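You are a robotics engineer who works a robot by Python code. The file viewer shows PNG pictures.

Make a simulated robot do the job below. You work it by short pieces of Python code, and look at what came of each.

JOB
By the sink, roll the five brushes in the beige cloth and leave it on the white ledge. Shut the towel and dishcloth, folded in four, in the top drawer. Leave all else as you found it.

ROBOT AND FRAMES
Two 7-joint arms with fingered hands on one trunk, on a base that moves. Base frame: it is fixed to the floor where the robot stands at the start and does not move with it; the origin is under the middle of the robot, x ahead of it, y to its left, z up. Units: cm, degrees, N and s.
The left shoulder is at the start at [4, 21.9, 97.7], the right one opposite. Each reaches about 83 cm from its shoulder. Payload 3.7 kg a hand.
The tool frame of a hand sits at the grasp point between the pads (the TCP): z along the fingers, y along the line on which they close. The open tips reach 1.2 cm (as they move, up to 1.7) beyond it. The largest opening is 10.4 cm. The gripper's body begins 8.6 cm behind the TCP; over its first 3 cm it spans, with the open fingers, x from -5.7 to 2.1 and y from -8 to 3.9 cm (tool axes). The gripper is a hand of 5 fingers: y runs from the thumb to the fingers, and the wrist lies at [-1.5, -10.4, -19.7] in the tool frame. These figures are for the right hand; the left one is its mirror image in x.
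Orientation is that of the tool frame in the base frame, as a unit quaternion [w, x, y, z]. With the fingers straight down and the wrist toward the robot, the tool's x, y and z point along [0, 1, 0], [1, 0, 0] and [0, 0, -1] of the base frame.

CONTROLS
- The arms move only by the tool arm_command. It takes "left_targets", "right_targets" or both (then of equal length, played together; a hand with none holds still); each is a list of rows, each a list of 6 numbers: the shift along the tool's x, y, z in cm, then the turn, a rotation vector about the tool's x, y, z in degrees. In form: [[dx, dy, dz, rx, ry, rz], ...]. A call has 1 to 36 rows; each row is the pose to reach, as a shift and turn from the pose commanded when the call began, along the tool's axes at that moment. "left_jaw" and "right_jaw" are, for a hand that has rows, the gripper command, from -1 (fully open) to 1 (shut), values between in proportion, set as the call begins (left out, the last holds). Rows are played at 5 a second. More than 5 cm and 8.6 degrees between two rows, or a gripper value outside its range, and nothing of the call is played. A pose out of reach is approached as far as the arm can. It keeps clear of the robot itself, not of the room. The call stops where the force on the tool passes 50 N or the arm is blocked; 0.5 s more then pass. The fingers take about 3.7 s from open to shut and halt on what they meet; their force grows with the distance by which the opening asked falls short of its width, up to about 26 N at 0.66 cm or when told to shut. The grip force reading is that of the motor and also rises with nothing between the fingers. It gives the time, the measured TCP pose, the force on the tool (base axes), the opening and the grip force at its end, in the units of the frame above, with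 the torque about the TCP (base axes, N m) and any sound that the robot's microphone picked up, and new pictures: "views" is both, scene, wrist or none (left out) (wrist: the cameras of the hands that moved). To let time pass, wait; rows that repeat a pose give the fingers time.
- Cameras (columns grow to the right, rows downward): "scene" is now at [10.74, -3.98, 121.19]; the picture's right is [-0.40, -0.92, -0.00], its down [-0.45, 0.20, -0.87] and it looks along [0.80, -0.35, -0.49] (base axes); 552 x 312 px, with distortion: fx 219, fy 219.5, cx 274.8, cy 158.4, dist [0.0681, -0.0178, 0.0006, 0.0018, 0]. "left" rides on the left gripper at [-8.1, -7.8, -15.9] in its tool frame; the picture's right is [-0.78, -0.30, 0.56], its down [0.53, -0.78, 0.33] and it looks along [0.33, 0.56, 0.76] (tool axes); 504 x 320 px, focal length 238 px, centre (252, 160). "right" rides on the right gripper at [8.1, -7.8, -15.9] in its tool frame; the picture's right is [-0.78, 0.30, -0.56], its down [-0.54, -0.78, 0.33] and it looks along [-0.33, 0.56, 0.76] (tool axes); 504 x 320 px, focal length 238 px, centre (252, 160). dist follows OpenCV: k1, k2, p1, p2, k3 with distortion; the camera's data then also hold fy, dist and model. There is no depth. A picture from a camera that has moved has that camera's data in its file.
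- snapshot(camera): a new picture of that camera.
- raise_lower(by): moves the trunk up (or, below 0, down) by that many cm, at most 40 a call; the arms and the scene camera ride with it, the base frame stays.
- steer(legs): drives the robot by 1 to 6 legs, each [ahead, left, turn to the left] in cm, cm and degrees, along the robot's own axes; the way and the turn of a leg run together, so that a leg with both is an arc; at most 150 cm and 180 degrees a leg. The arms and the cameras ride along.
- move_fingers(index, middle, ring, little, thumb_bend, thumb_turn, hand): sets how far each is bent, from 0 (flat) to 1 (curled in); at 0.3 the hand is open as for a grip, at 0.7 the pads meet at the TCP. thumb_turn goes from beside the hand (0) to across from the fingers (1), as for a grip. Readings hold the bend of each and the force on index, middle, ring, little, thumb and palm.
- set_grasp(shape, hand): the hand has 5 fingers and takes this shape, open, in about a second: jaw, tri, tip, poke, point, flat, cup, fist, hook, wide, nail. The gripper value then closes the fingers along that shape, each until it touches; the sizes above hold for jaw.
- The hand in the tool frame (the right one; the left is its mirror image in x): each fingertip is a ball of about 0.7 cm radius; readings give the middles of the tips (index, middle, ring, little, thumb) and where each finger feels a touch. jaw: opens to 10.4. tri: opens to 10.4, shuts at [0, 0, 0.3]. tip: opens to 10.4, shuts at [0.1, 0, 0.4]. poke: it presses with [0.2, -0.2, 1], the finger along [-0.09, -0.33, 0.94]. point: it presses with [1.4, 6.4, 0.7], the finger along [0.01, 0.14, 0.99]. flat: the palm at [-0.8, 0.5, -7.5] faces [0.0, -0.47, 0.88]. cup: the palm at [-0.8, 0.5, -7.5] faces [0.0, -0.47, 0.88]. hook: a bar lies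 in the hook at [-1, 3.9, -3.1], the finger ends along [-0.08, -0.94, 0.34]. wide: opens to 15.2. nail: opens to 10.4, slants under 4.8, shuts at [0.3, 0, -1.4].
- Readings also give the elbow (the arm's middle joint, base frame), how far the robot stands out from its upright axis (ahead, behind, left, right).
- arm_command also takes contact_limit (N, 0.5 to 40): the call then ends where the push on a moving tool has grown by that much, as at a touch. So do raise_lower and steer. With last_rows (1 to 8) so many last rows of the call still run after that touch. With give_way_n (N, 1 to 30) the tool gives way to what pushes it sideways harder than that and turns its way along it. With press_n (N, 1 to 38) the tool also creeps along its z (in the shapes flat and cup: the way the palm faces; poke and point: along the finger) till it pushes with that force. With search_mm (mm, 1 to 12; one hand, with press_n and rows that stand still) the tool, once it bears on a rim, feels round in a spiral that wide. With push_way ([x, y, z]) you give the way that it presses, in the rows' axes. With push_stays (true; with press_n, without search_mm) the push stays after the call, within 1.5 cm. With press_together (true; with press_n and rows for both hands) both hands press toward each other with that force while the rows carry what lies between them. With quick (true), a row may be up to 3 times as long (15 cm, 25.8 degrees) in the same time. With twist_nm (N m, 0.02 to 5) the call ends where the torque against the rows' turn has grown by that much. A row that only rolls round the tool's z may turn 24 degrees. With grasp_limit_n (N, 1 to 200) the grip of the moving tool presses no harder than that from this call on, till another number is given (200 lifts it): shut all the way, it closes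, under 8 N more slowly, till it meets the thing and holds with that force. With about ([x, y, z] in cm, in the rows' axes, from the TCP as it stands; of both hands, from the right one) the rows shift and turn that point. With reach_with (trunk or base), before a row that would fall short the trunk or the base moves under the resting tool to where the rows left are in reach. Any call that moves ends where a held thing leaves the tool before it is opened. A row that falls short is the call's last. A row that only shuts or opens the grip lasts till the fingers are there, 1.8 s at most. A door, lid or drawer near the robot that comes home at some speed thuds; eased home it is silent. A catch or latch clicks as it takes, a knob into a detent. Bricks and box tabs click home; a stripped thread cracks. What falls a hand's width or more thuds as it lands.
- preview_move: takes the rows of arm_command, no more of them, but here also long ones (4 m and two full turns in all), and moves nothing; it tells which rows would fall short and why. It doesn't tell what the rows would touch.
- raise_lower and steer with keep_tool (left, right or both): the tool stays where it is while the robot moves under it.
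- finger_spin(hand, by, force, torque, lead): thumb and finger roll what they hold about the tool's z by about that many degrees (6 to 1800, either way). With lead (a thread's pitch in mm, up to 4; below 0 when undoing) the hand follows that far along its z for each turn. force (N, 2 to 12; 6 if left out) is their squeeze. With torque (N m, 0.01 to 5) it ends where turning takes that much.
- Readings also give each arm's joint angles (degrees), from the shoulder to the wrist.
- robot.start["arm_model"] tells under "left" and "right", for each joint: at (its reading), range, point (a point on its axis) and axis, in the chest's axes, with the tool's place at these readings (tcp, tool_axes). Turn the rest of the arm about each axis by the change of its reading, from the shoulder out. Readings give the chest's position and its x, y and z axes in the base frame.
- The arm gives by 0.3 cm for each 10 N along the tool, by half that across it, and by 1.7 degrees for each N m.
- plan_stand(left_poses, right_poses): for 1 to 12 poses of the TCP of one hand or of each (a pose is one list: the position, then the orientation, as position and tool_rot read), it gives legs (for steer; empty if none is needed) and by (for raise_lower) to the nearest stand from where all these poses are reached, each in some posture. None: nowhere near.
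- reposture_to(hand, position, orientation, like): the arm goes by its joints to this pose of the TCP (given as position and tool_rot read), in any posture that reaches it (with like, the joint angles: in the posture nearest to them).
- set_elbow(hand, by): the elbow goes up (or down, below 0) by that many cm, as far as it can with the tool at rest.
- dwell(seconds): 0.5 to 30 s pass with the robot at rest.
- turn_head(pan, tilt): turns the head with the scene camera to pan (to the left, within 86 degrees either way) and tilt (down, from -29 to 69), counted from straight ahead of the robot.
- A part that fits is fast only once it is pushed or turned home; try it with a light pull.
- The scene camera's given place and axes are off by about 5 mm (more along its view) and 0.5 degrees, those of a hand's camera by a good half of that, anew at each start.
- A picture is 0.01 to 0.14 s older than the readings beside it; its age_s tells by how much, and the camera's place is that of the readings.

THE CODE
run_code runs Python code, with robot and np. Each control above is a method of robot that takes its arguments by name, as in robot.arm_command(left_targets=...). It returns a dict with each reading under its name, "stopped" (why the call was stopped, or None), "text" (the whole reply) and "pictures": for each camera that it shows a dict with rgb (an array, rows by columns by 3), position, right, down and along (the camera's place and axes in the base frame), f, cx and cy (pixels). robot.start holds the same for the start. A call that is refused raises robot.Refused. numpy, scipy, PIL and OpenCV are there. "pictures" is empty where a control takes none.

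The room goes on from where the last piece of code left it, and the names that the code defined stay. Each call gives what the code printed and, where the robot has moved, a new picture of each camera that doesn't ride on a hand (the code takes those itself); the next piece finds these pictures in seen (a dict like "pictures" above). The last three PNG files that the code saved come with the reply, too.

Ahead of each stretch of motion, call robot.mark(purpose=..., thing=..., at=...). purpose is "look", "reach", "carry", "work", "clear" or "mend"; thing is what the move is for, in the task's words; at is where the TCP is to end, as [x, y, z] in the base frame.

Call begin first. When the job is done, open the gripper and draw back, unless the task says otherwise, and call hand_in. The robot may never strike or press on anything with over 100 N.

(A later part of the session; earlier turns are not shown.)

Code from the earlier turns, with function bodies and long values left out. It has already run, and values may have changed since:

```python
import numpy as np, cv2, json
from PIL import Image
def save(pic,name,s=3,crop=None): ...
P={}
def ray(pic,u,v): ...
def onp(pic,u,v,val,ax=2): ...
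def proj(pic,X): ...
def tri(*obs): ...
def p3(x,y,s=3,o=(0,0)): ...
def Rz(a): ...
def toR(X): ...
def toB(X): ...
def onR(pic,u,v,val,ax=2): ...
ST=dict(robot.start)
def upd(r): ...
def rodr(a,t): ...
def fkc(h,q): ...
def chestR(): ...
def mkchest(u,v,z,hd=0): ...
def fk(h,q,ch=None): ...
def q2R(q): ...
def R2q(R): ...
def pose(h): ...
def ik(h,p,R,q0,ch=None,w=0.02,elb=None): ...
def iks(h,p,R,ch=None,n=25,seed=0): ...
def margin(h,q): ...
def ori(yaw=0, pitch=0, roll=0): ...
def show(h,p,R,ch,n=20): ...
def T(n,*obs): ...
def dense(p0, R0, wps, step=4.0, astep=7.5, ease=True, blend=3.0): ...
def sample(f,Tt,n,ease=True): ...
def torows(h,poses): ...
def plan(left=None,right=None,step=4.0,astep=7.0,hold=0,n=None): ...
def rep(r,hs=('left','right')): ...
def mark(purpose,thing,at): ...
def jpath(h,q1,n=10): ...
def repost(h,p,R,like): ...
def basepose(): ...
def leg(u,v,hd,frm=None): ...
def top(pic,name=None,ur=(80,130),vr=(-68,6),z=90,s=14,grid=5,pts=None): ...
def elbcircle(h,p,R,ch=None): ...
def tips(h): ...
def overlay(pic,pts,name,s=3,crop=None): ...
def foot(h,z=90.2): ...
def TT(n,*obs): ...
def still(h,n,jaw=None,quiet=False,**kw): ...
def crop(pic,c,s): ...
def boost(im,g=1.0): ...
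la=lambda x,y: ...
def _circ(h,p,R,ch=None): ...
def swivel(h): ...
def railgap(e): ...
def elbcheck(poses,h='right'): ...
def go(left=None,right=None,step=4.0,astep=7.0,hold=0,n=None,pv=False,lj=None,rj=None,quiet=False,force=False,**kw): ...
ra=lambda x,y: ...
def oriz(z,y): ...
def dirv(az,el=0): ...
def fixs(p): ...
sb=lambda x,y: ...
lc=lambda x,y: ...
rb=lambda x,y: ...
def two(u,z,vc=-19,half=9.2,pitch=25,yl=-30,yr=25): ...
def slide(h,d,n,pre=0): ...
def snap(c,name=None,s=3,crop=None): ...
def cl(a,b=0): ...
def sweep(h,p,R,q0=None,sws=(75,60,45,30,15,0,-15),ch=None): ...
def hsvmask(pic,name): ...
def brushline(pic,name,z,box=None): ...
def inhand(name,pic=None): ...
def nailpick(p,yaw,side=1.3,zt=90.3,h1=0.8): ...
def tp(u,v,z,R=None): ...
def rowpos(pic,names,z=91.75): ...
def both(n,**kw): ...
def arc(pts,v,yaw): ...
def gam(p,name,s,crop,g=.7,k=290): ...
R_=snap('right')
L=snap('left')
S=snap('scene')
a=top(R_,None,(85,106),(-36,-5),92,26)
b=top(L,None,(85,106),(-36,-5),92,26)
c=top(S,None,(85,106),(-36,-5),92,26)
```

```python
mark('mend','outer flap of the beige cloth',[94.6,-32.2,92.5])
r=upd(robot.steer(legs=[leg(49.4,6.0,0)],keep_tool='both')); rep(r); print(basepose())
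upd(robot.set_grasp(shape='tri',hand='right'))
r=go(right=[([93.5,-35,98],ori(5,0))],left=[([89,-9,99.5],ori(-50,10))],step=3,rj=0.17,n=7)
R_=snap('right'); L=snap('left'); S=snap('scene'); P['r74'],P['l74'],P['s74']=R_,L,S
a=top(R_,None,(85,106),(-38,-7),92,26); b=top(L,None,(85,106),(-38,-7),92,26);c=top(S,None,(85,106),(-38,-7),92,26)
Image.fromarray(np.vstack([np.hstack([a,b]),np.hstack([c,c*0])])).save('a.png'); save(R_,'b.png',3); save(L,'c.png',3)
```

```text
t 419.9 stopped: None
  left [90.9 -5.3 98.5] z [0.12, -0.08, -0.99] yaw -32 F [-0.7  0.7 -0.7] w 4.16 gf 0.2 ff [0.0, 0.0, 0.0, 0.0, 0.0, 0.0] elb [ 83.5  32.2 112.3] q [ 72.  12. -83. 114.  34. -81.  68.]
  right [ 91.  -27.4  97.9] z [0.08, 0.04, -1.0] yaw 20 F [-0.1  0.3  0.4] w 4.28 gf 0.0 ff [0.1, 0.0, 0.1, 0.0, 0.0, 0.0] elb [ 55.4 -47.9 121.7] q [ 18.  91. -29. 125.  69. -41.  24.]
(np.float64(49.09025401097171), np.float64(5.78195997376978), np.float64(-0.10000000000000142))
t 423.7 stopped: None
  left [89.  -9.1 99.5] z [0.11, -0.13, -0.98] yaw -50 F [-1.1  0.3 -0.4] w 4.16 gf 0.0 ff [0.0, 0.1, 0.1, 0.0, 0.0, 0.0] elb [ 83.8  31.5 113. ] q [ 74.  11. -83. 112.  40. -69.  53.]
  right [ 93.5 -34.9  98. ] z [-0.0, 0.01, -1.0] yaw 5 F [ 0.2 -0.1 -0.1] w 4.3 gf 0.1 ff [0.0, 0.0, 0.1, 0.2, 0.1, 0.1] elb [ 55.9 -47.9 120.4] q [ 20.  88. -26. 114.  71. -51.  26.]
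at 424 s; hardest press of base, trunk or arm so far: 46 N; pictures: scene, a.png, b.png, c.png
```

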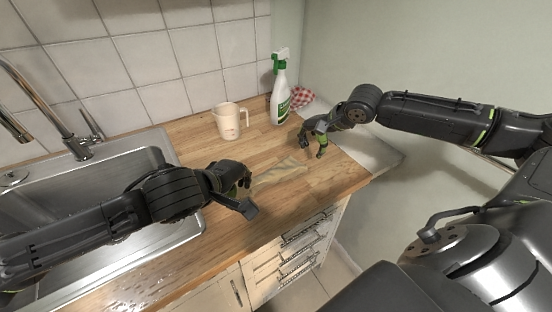

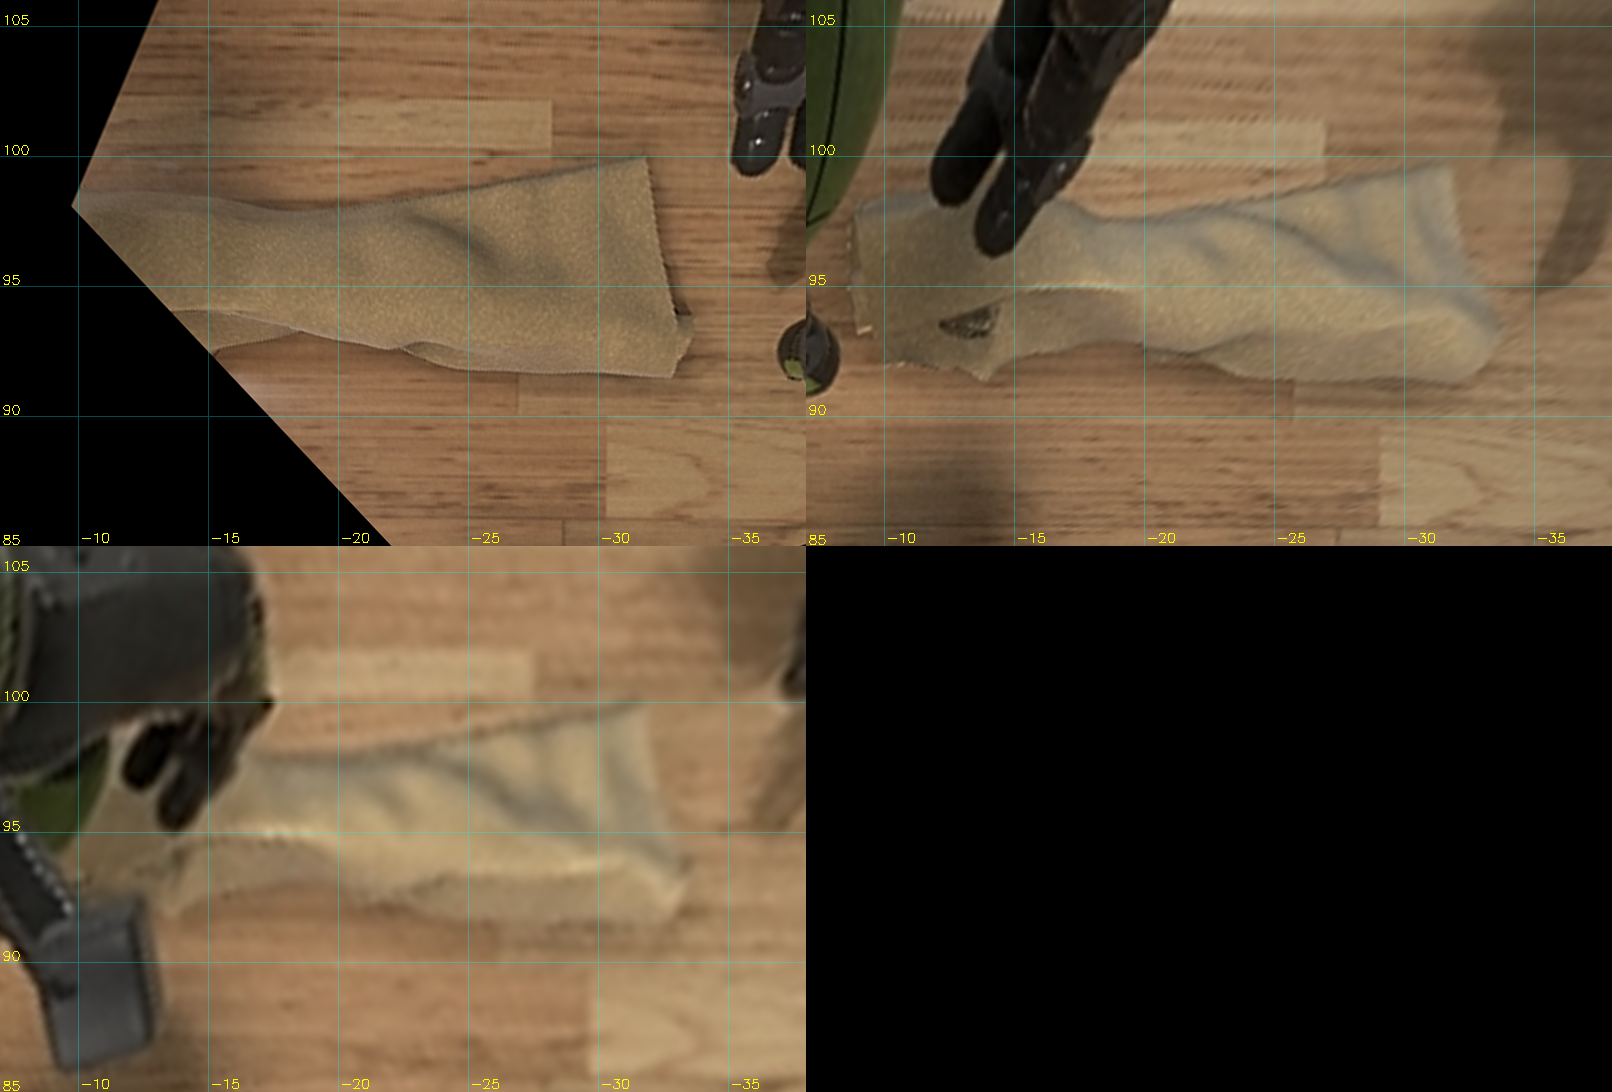

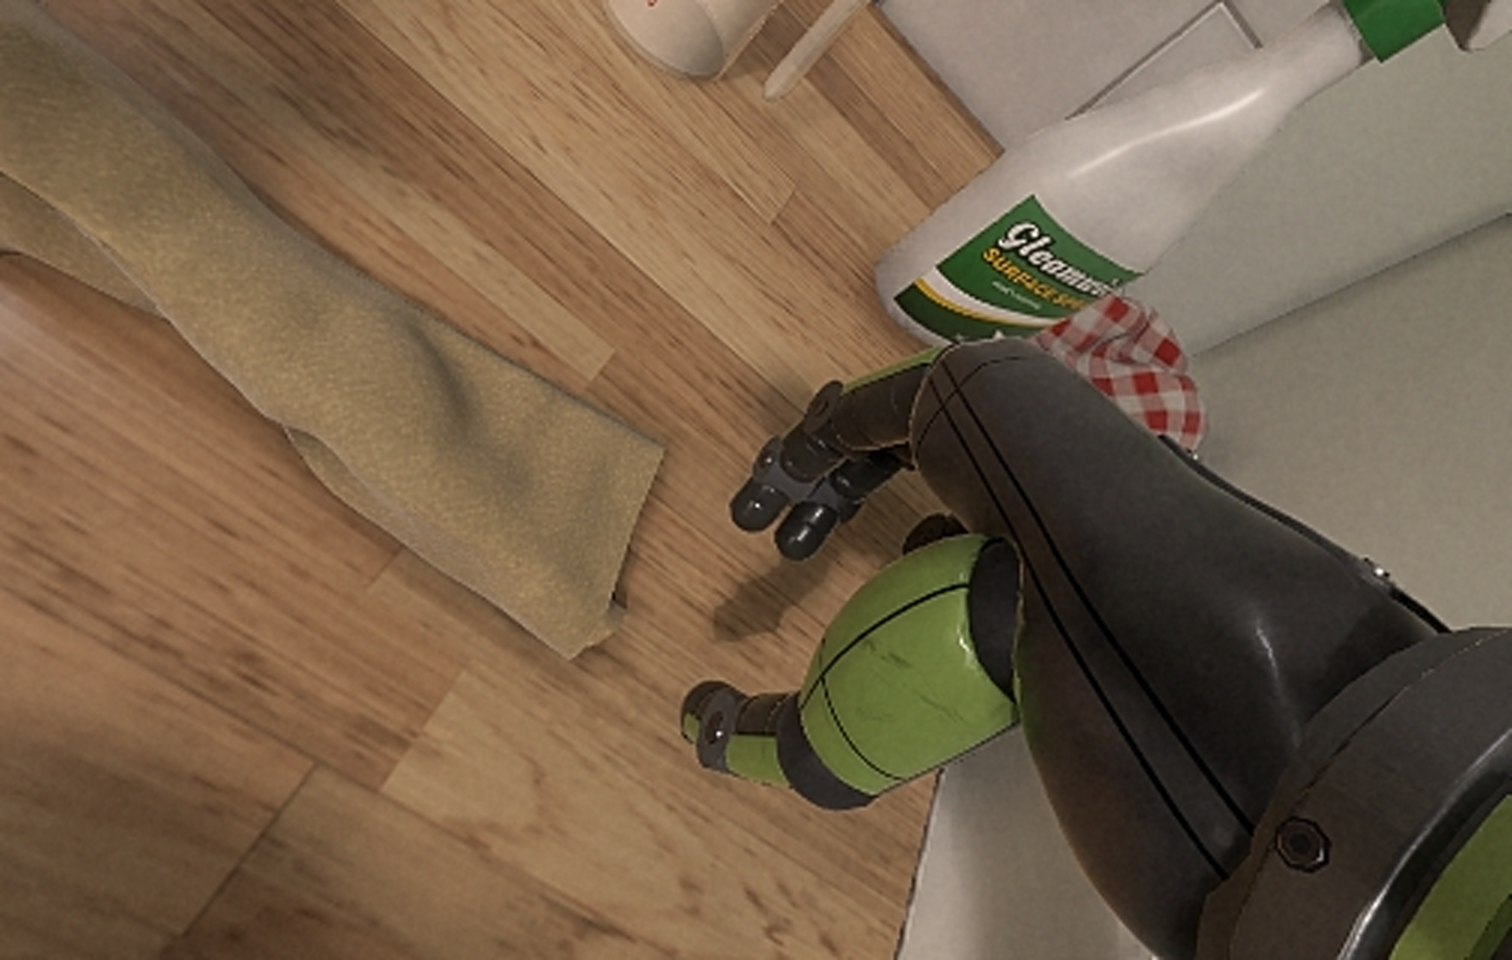

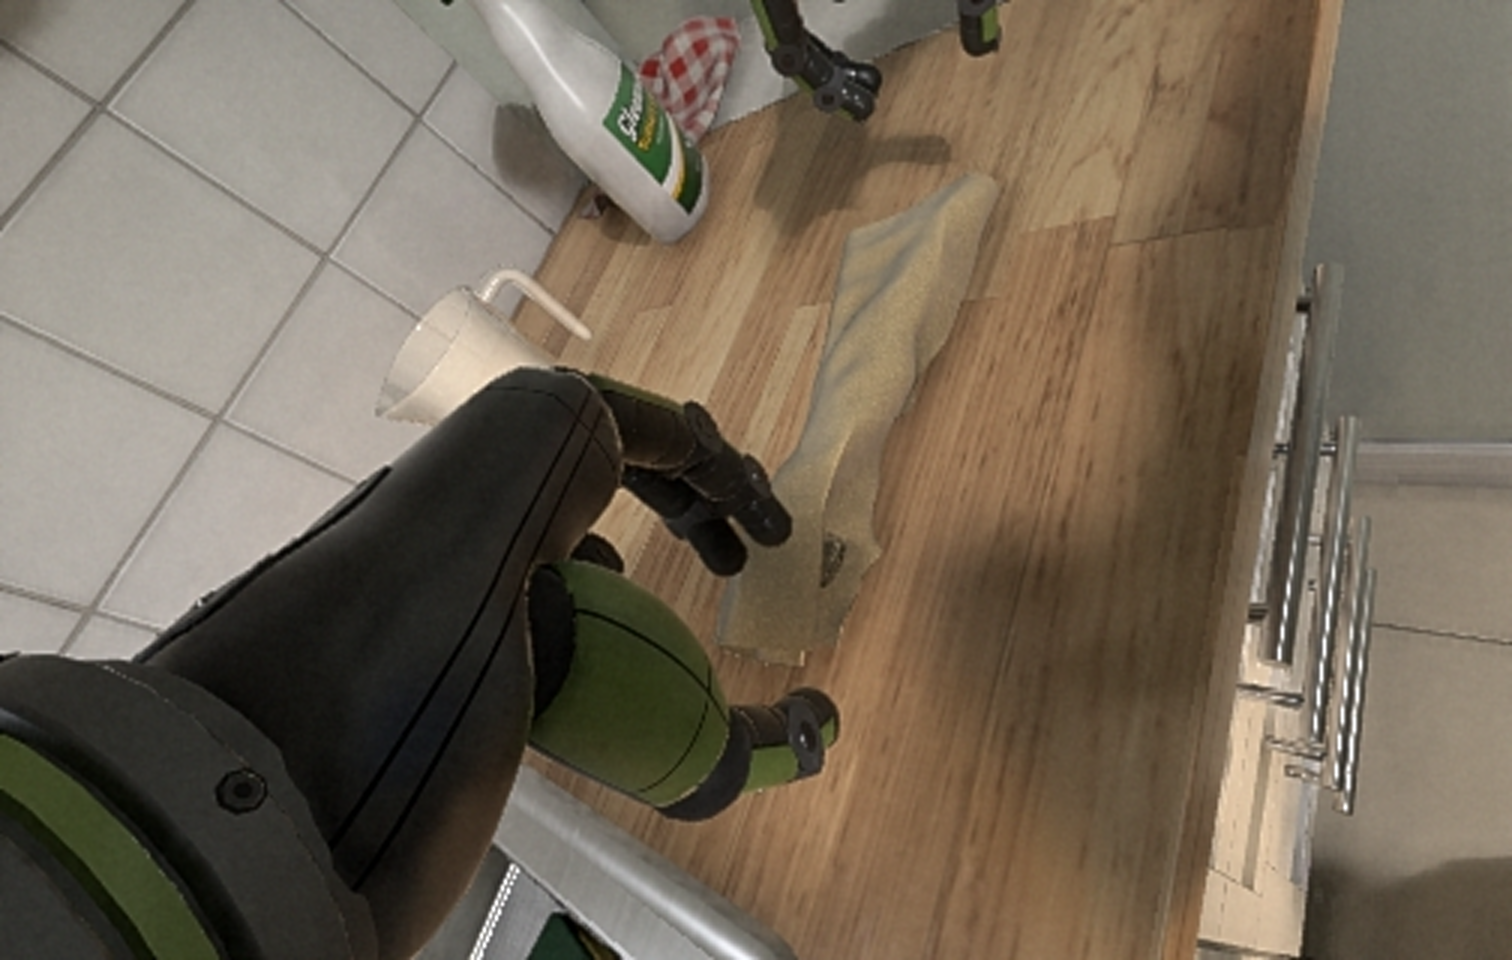

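```python
gam(R_,'a.png',9,(80,120,230,235),.8,280); gam(L,'b.png',12,(270,45,350,150),.8,280); gam(S,'c.png',16,(250,145,320,195),.8,280)
for z in (91,91.5,92,92.5,93): print(z,onR(R_,*p3(570,660,3),z),onR(R_,*p3(340,497,3),z),onR(L,*p3(995,200,3),z),onR(L,*p3(938,350,3),z))
```

```text
91 [ 91.8 -33.1  91. ] [ 92.2 -24.6  91. ] [ 92.  -32.6  91. ] [ 92.5 -24.   91. ]
91.5 [ 91.7 -33.   91.5] [ 92.  -24.7  91.5] [ 91.7 -32.   91.5] [ 92.1 -23.6  91.5]
92 [ 91.5 -32.9  92. ] [ 91.8 -24.8  92. ] [ 91.3 -31.4  92. ] [ 91.8 -23.2  92. ]
92.5 [ 91.4 -32.7  92.5] [ 91.7 -24.8  92.5] [ 91.  -30.9  92.5] [ 91.4 -22.8  92.5]
93 [ 91.2 -32.6  93. ] [ 91.5 -24.9  93. ] [ 90.6 -30.3  93. ] [ 91.  -22.4  93. ]
at 424 s; hardest press of base, trunk or arm so far: 46 N; pictures: a.png, b.png, c.png
```

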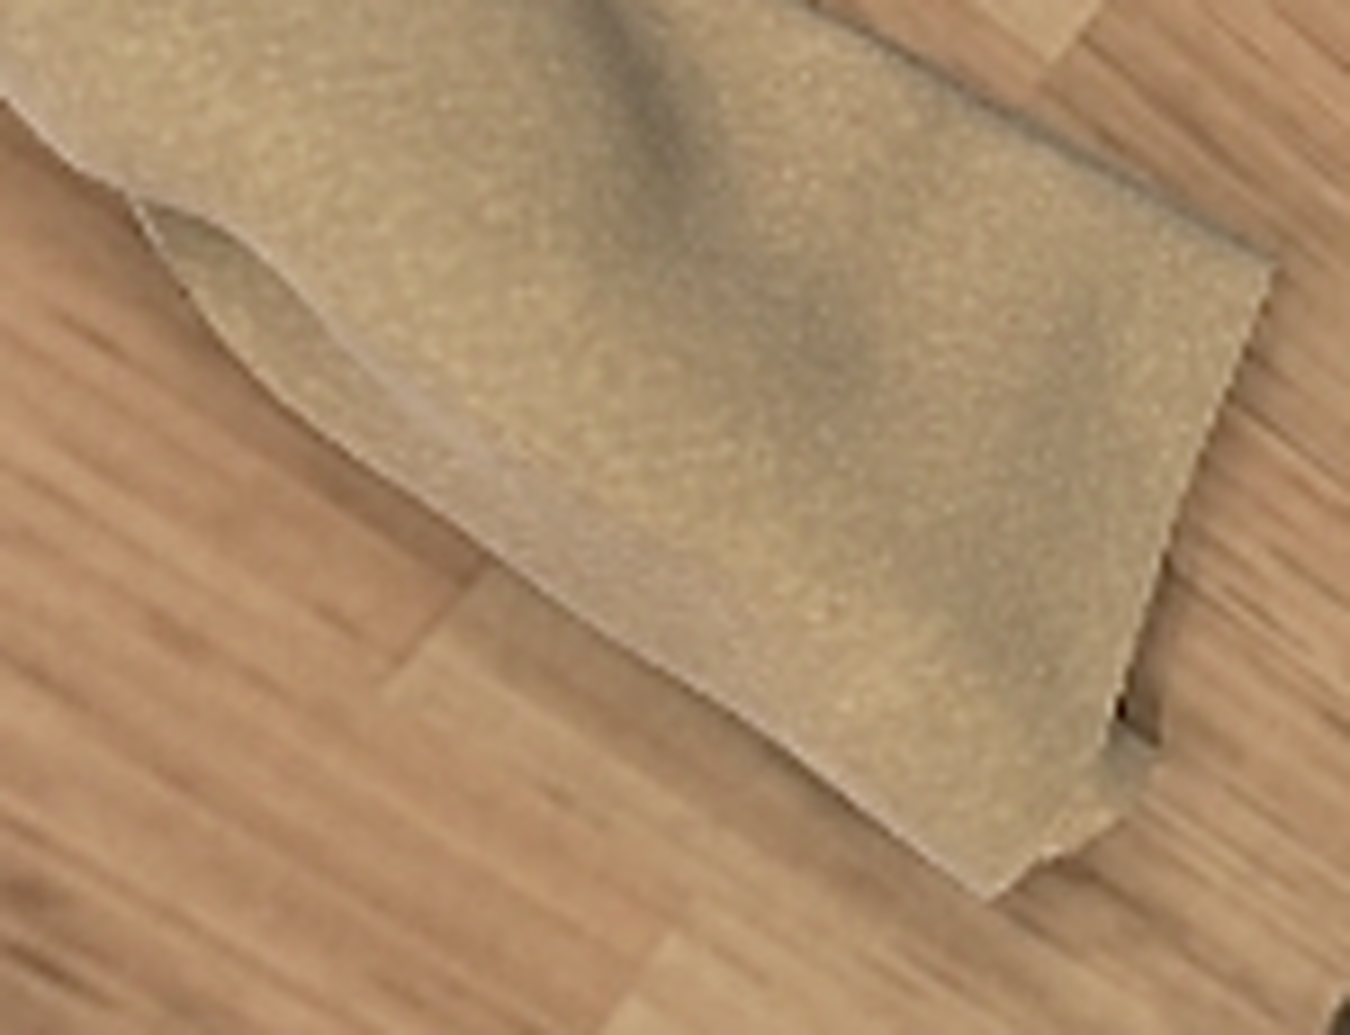

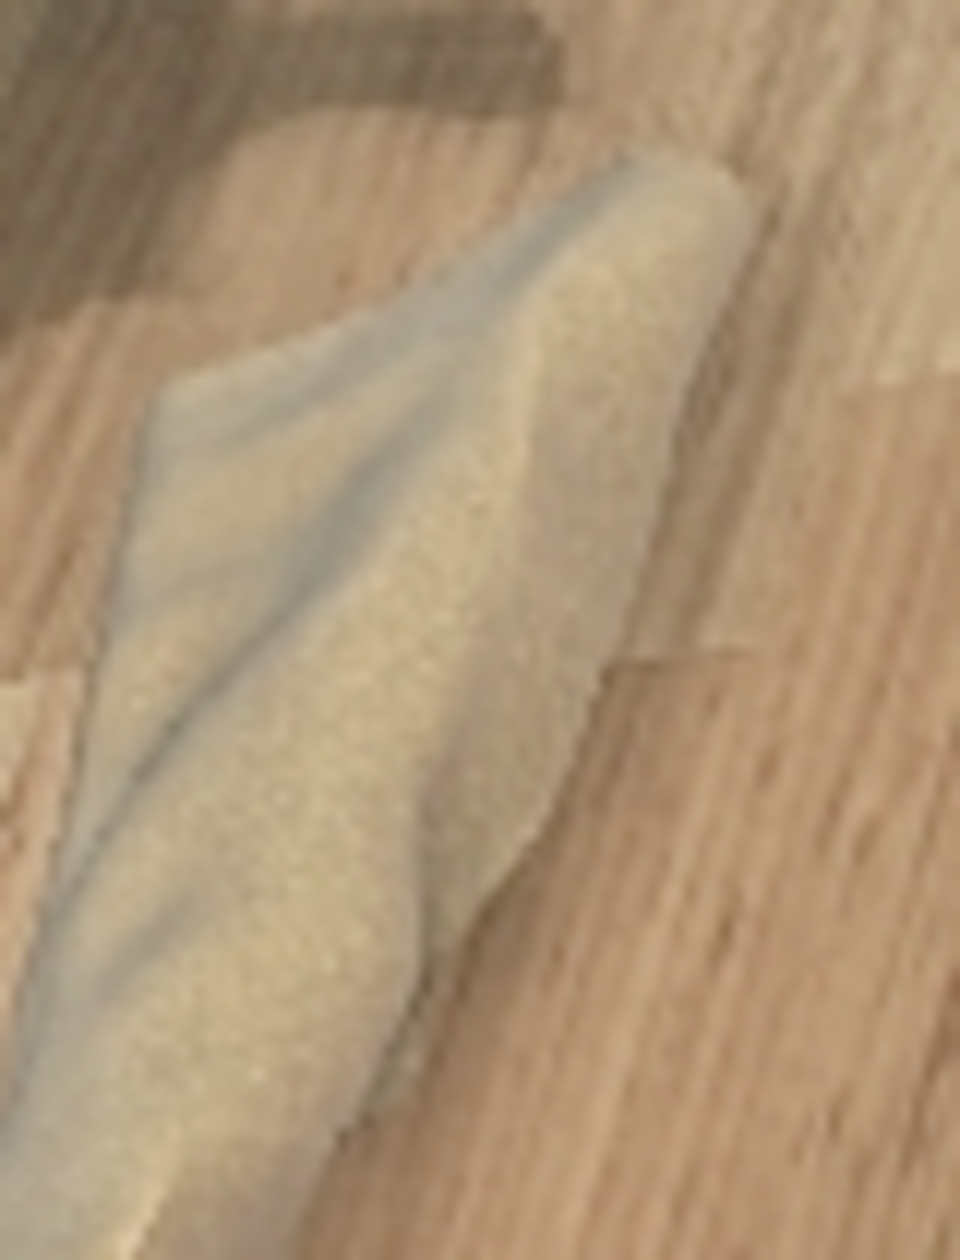

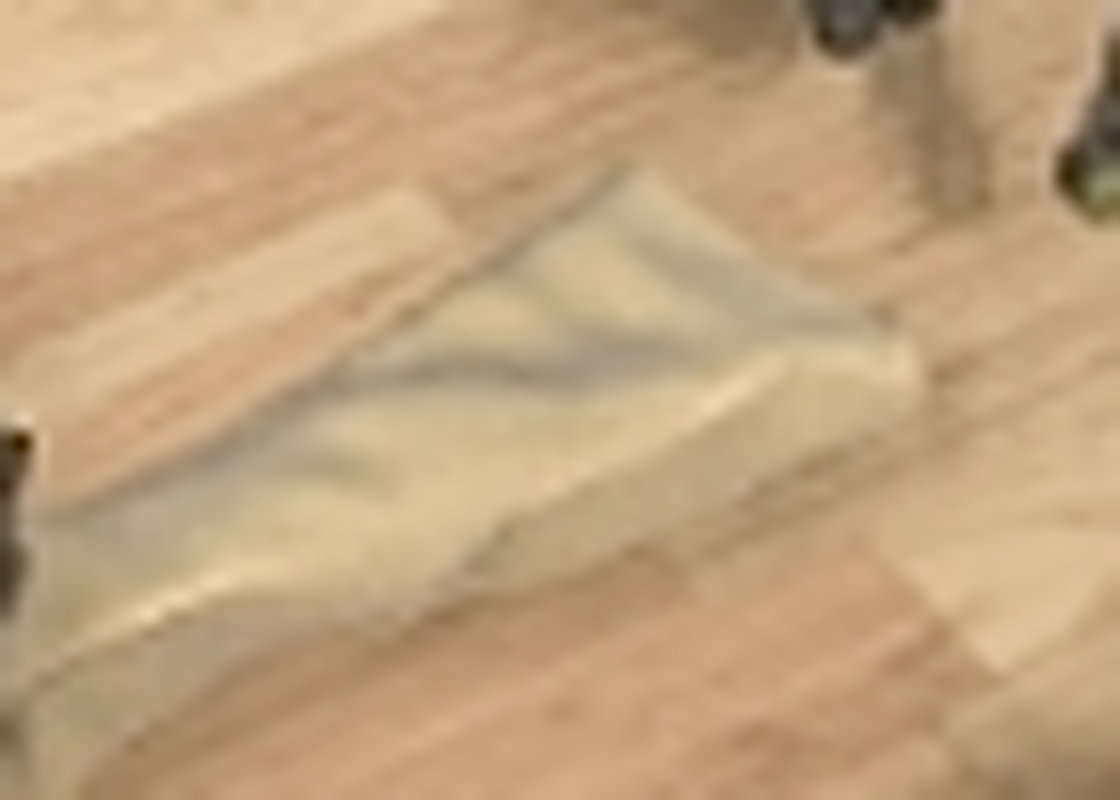

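```python
mark('mend','outer flap of the beige cloth',[95.7,-27.8,94.2])
r=go(right=[([95.6,-27.8,96.3],ori(5,8))],step=3,quiet=True)
r=go(right=[([95.6,-27.8,93.3],ori(5,8))],step=.5,contact_limit=1.6)
print(tips('right'),ST['right_touch'])
R_=snap('right','b.png',3); L=snap('left'); gam(L,'a.png',8,(240,20,380,160),.8,280)
```

```text
t 426.8 stopped: stopped in row 7 (right hand): the force on the tool changed by as much as was asked; the commanded pose now lies on the row's line, as far along as the tool got
  right [ 95.6 -27.8  93.7] z [0.14, 0.01, -0.99] yaw 5 F [-0.1  0.2  0.5] w 4.32 gf 0.1 ff [0.1, 0.0, 0.1, 0.0, 0.0, 0.1] elb [ 58.1 -46.4 113.1] q [ 18.  74. -29. 121.  43. -53.  42.]
[[ 98.3 -26.7  93.7]
 [ 98.6 -28.4  93.6]
 [ 94.4 -30.4  99.1]
 [ 94.3 -31.6  99.8]
 [ 92.7 -28.1  93. ]] [None, [-1.14, 0.08, 0.95], None, None, [0.11, -1.06, 0.61]]
at 428 s; hardest press of base, trunk or arm so far: 46 N; pictures: scene, b.png, a.png
```

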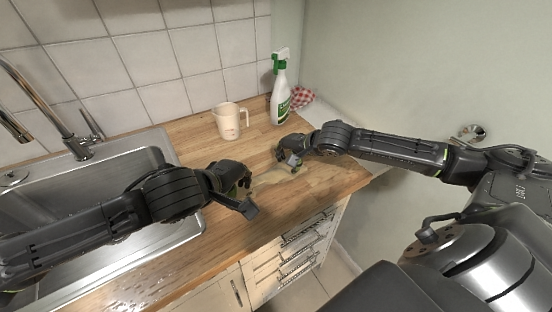

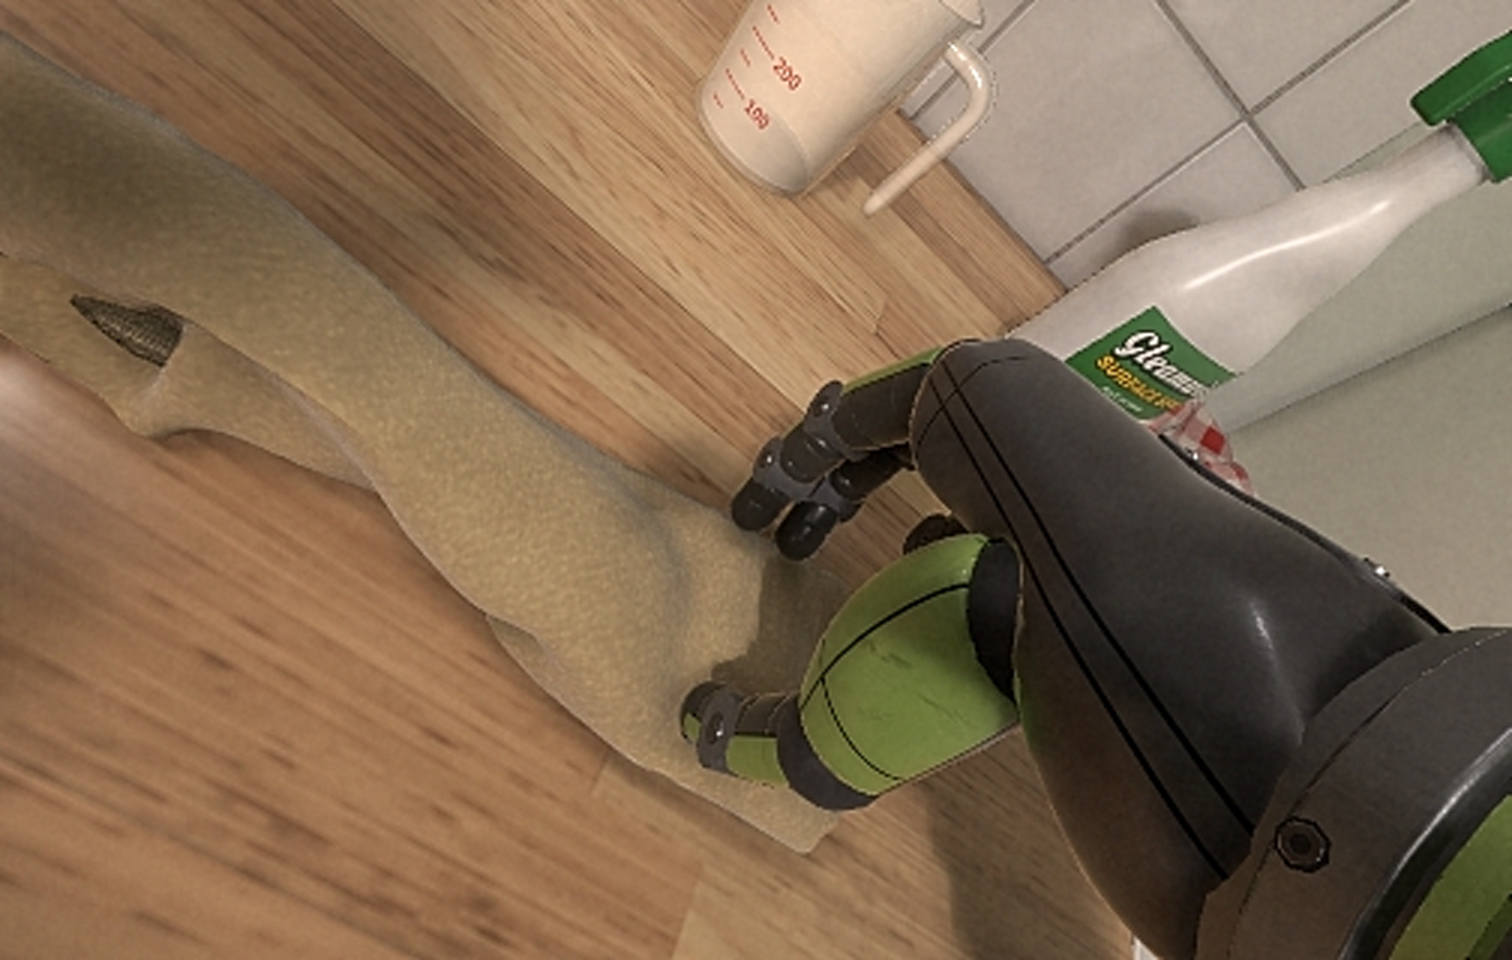

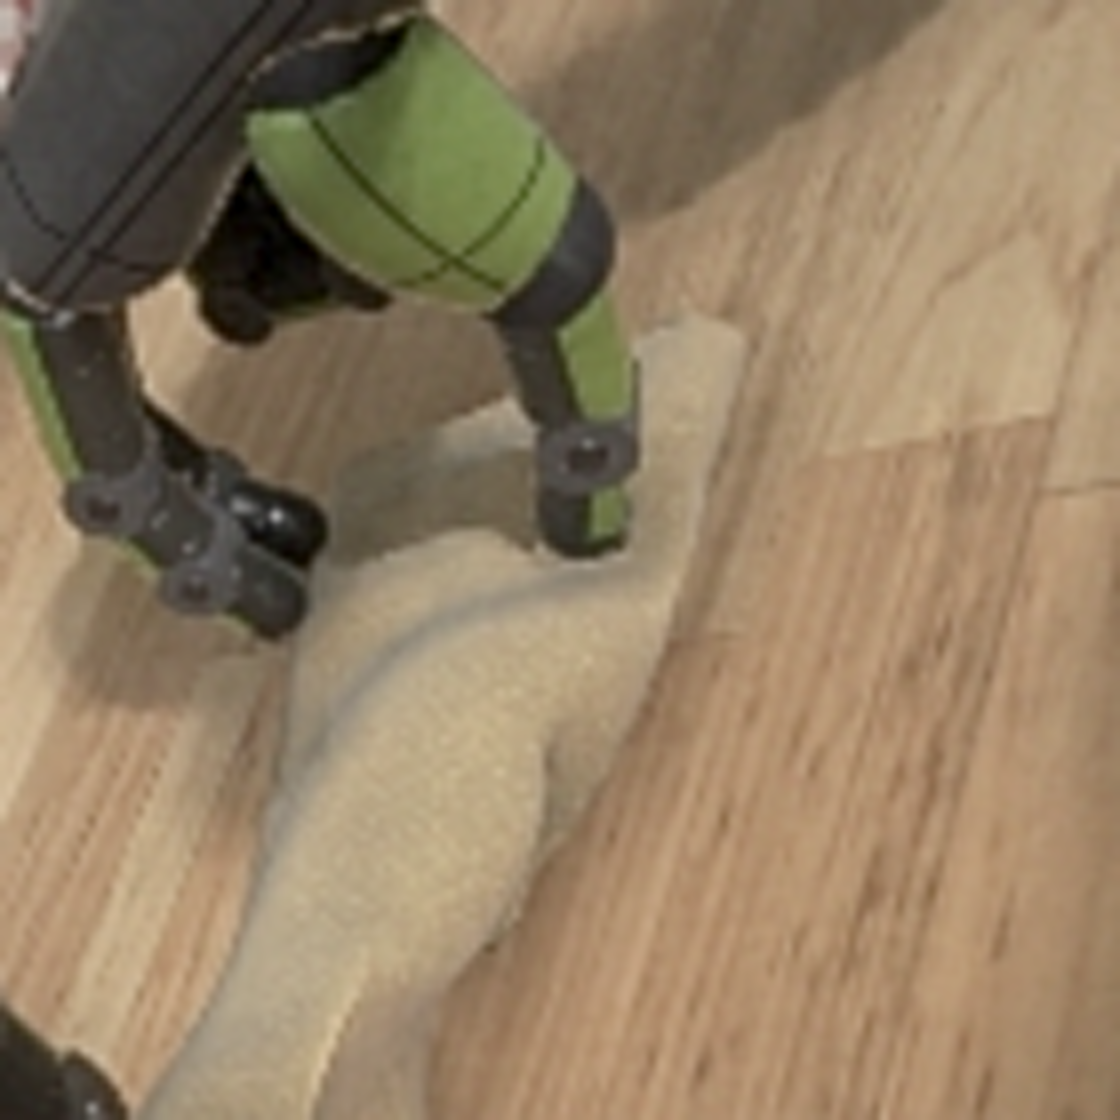

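```python
rows=slide('right',[5.5,0,0],9,pre=1)
r=upd(robot.arm_command(right_targets=rows,press_n=2)); rep(r,['right'])
print(tips('right'))
R_=snap('right','b.png',3); L=snap('left'); gam(L,'a.png',6,(200,20,400,230),.8,280)
```

```text
t 431.1 stopped: None
  right [101.1 -27.8  93.7] z [0.14, 0.01, -0.99] yaw 5 F [-0.3  0.2  0.8] w 4.32 gf 0.0 ff [0.0, 0.0, 0.1, 0.1, 0.0, 0.0] elb [ 62.3 -44.  109.1] q [ 28.  63. -32. 110.  45. -58.  32.]
[[103.9 -26.7  93.7]
 [104.1 -28.4  93.6]
 [ 99.9 -30.3  99.1]
 [ 99.8 -31.6  99.8]
 [ 98.2 -28.   93. ]]
at 431 s; hardest press of base, trunk or arm so far: 46 N; pictures: scene, b.png, a.png
```

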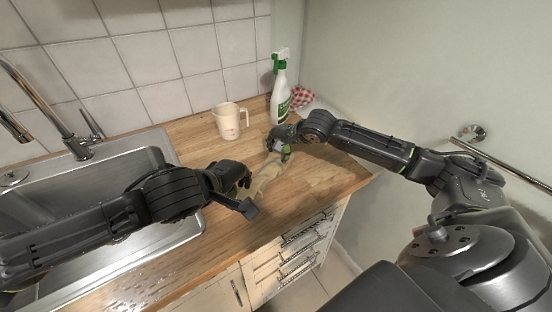

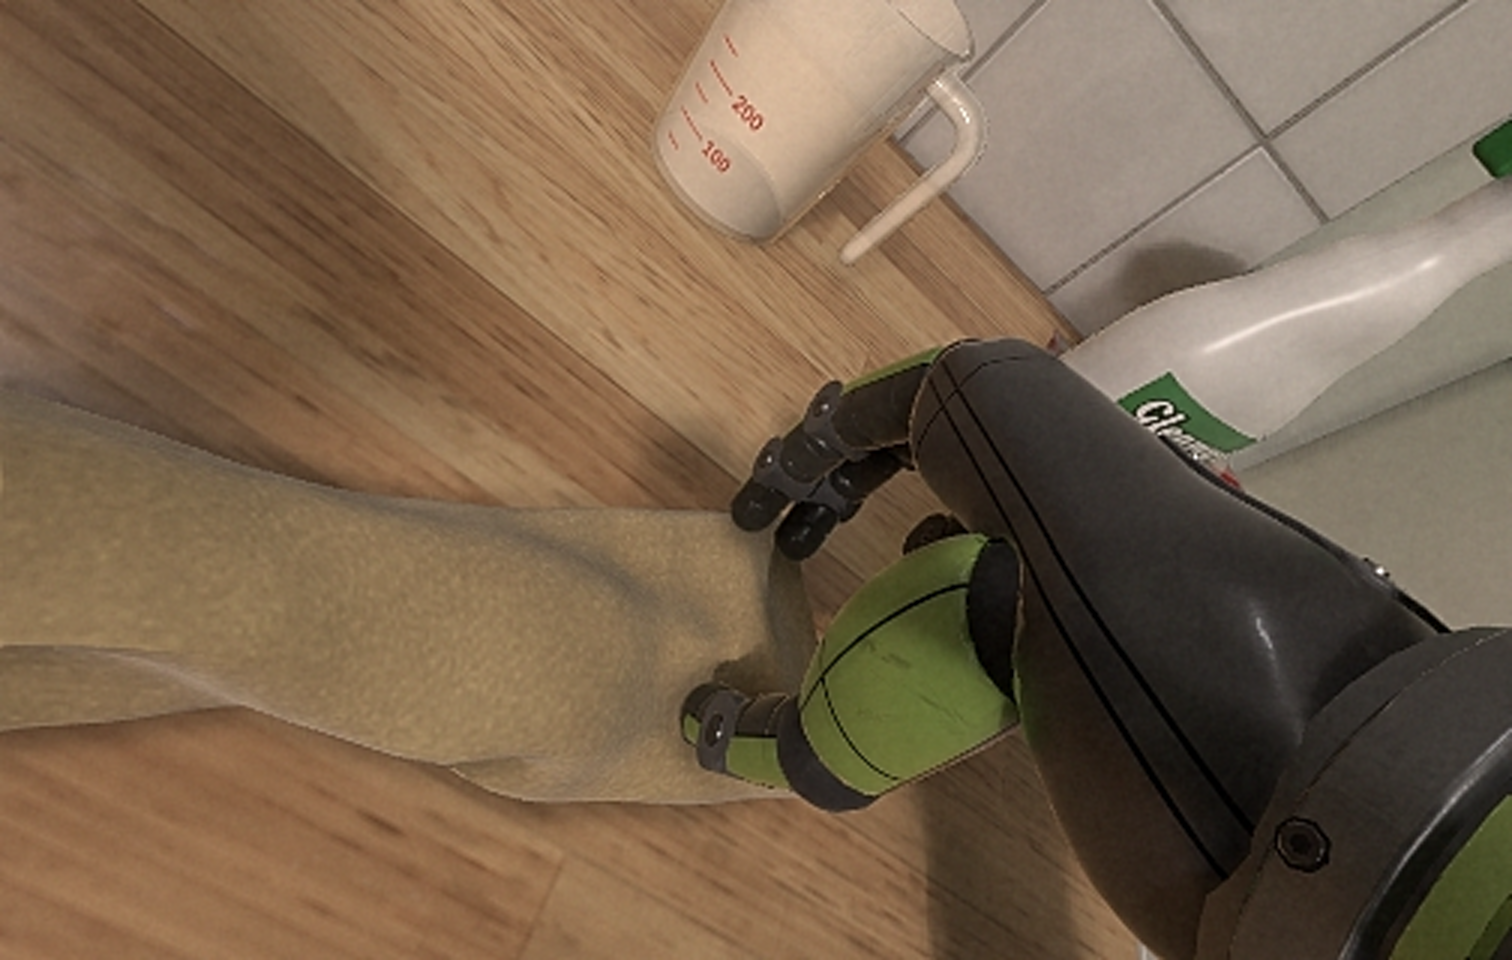

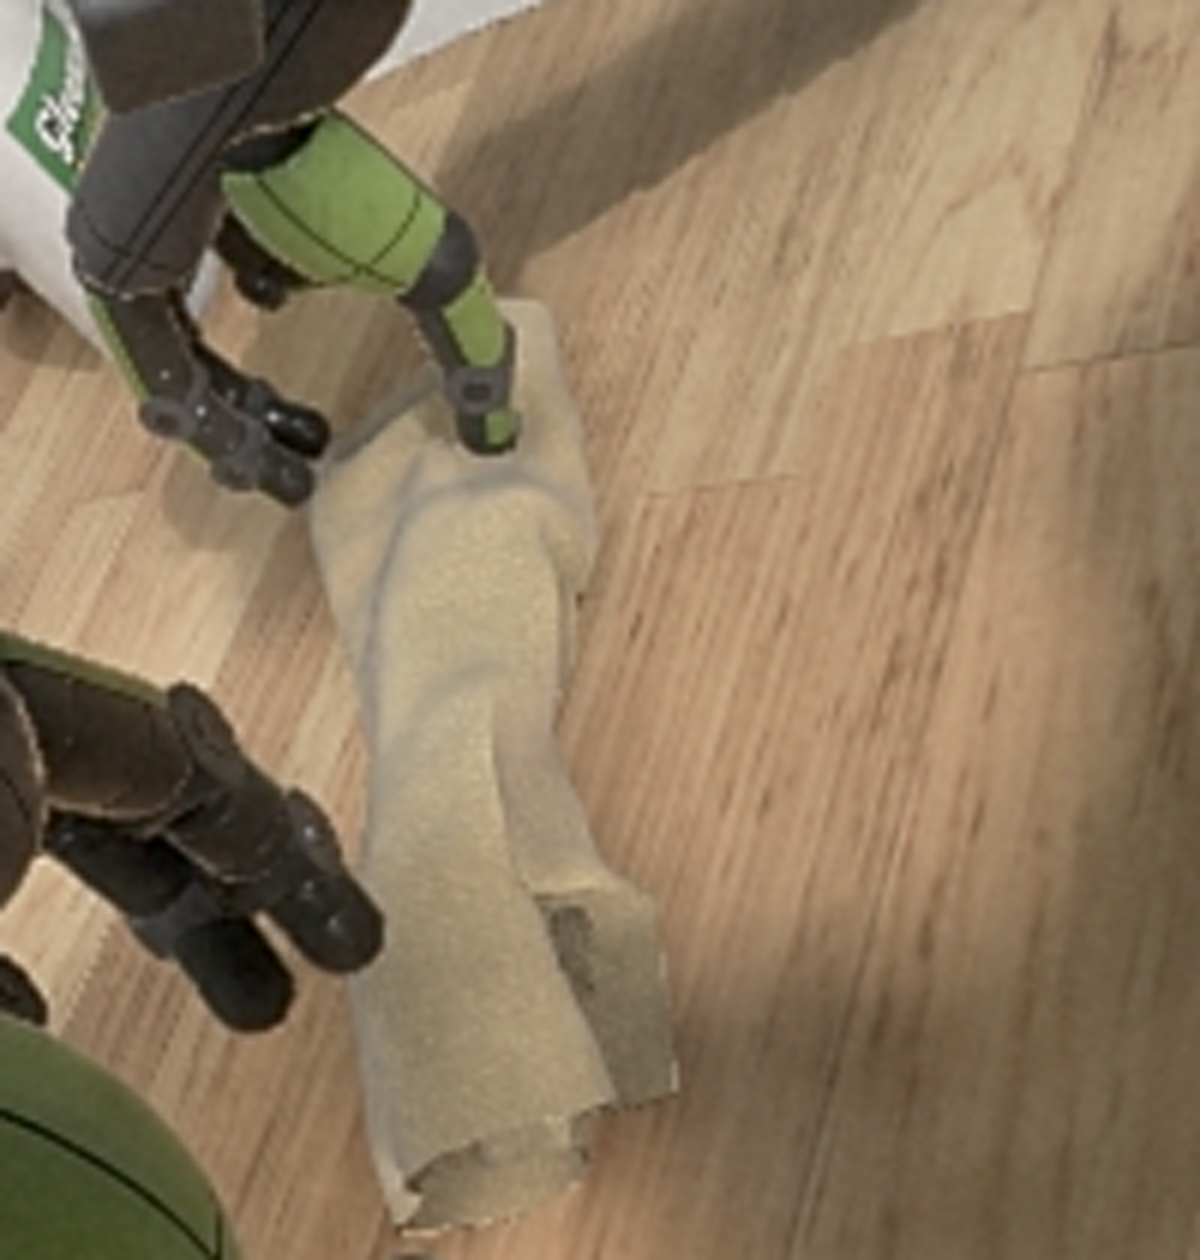

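```python
S=snap('scene'); P['r75'],P['l75'],P['s75']=R_,L,S
a=top(L,None,(85,106),(-36,-5),91.3,36); b=top(R_,None,(85,106),(-36,-5),91.3,18);c=top(S,None,(85,106),(-36,-5),91.3,18)
Image.fromarray(np.vstack([a,np.hstack([b,c])])).save('a.png')
gam(L,'b.png',14,(250,140,330,232),.8,280)
o=(200,20)
for n,xy,zs in (('corner',(678,1092),(91.1,)),('hem1',(665,950),(91.1,)),('pleat',(640,890),(91.1,91.6)),('btip',(592,995),(91.6,92.3)),('hole',(565,910),(91.8,92.4)),('hem2',(555,720),(91.1,)),('bulge',(612,1103),(92,93))):
    print(n,[onR(L,*p3(*xy,6,o),z) for z in zs])
```

```text
corner [array([ 88.9, -12.5,  91.1])]
hem1 [array([ 90. , -15.2,  91.1])]
pleat [array([ 90.9, -16.4,  91.1]), array([ 90.6, -16.1,  91.6])]
btip [array([ 90.9, -13.9,  91.6]), array([ 90.5, -13.6,  92.3])]
hole [array([ 92. , -15.5,  91.8]), array([ 91.6, -15.3,  92.4])]
hem2 [array([ 94.4, -20.4,  91.1])]
bulge [array([ 89.6, -11.8,  92. ]), array([ 89. , -11.5,  93. ])]
at 431 s; hardest press of base, trunk or arm so far: 46 N; pictures: a.png, b.png
```

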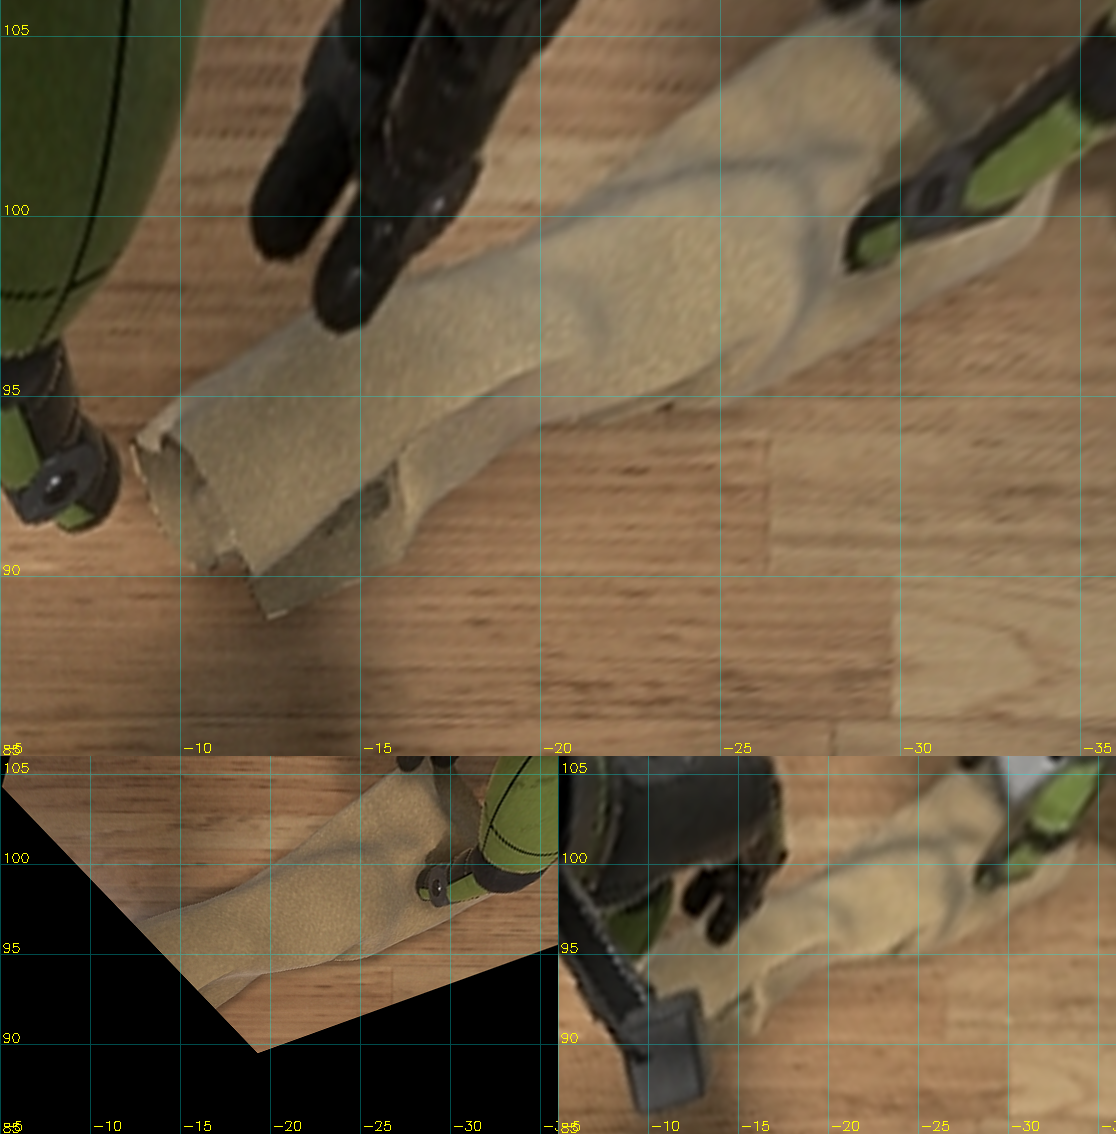

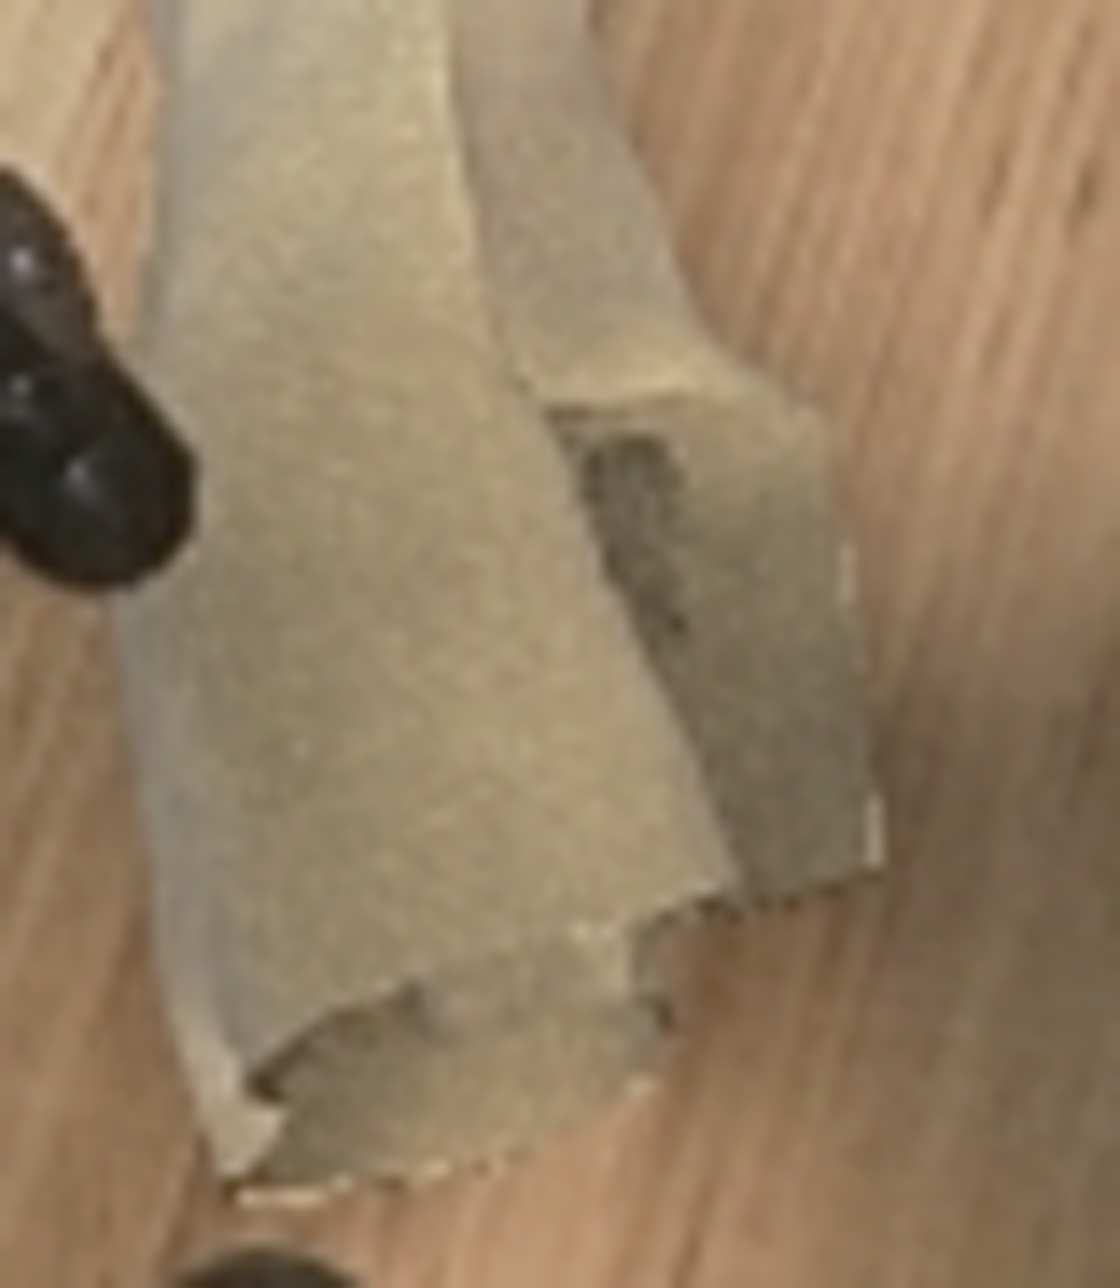

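```python
mark('mend','outer flap of the beige cloth',[90.45,-15.75,92.2])
r=go(right=[([101,-28,97],ori(8,9)),([96,-32,98],ori(32,22))],left=[([89.7,-12,98.5],ori(-62,5)),([90.45,-15.75,95.8],ori(-75,0))],step=2.5,astep=6)
R_=snap('right'); L=snap('left'); P['r76'],P['l76']=R_,L
tp=tips('left'); print(tp); q=tp[[0,1,4]].copy(); q[:,2]=91.2
overlay(L,q,'a.png',7,(170,110,370,290)); overlay(R_,q,'b.png',3)
```

```text
t 433.5 stopped: None
  left [ 90.4 -15.8  95.8] z [-0.0, 0.0, -1.0] yaw -75 F [-0.5  0.7 -0.3] w 4.16 gf 0.2 ff [0.0, 0.1, 0.0, 0.0, 0.0, 0.0] elb [ 84.2  23.9 114.3] q [ 76.  -3. -85.  82.  69. -57.  11.]
  right [ 95.9 -32.   98. ] z [0.33, 0.2, -0.92] yaw 32 F [-0.4 -0.3  0.6] w 4.28 gf 0.1 ff [0.1, 0.1, 0.0, 0.0, 0.0, 0.0] elb [ 55.  -48.  122.6] q [ 13.  93. -33. 107. 136. -17. -56.]
[[ 90.3 -18.7  95.4]
 [ 92.  -18.2  95.4]
 [ 92.7 -14.4 101.4]
 [ 93.7 -14.1 102. ]
 [ 89.7 -13.1  95.5]]
at 433 s; hardest press of base, trunk or arm so far: 46 N; pictures: scene, a.png, b.png
```

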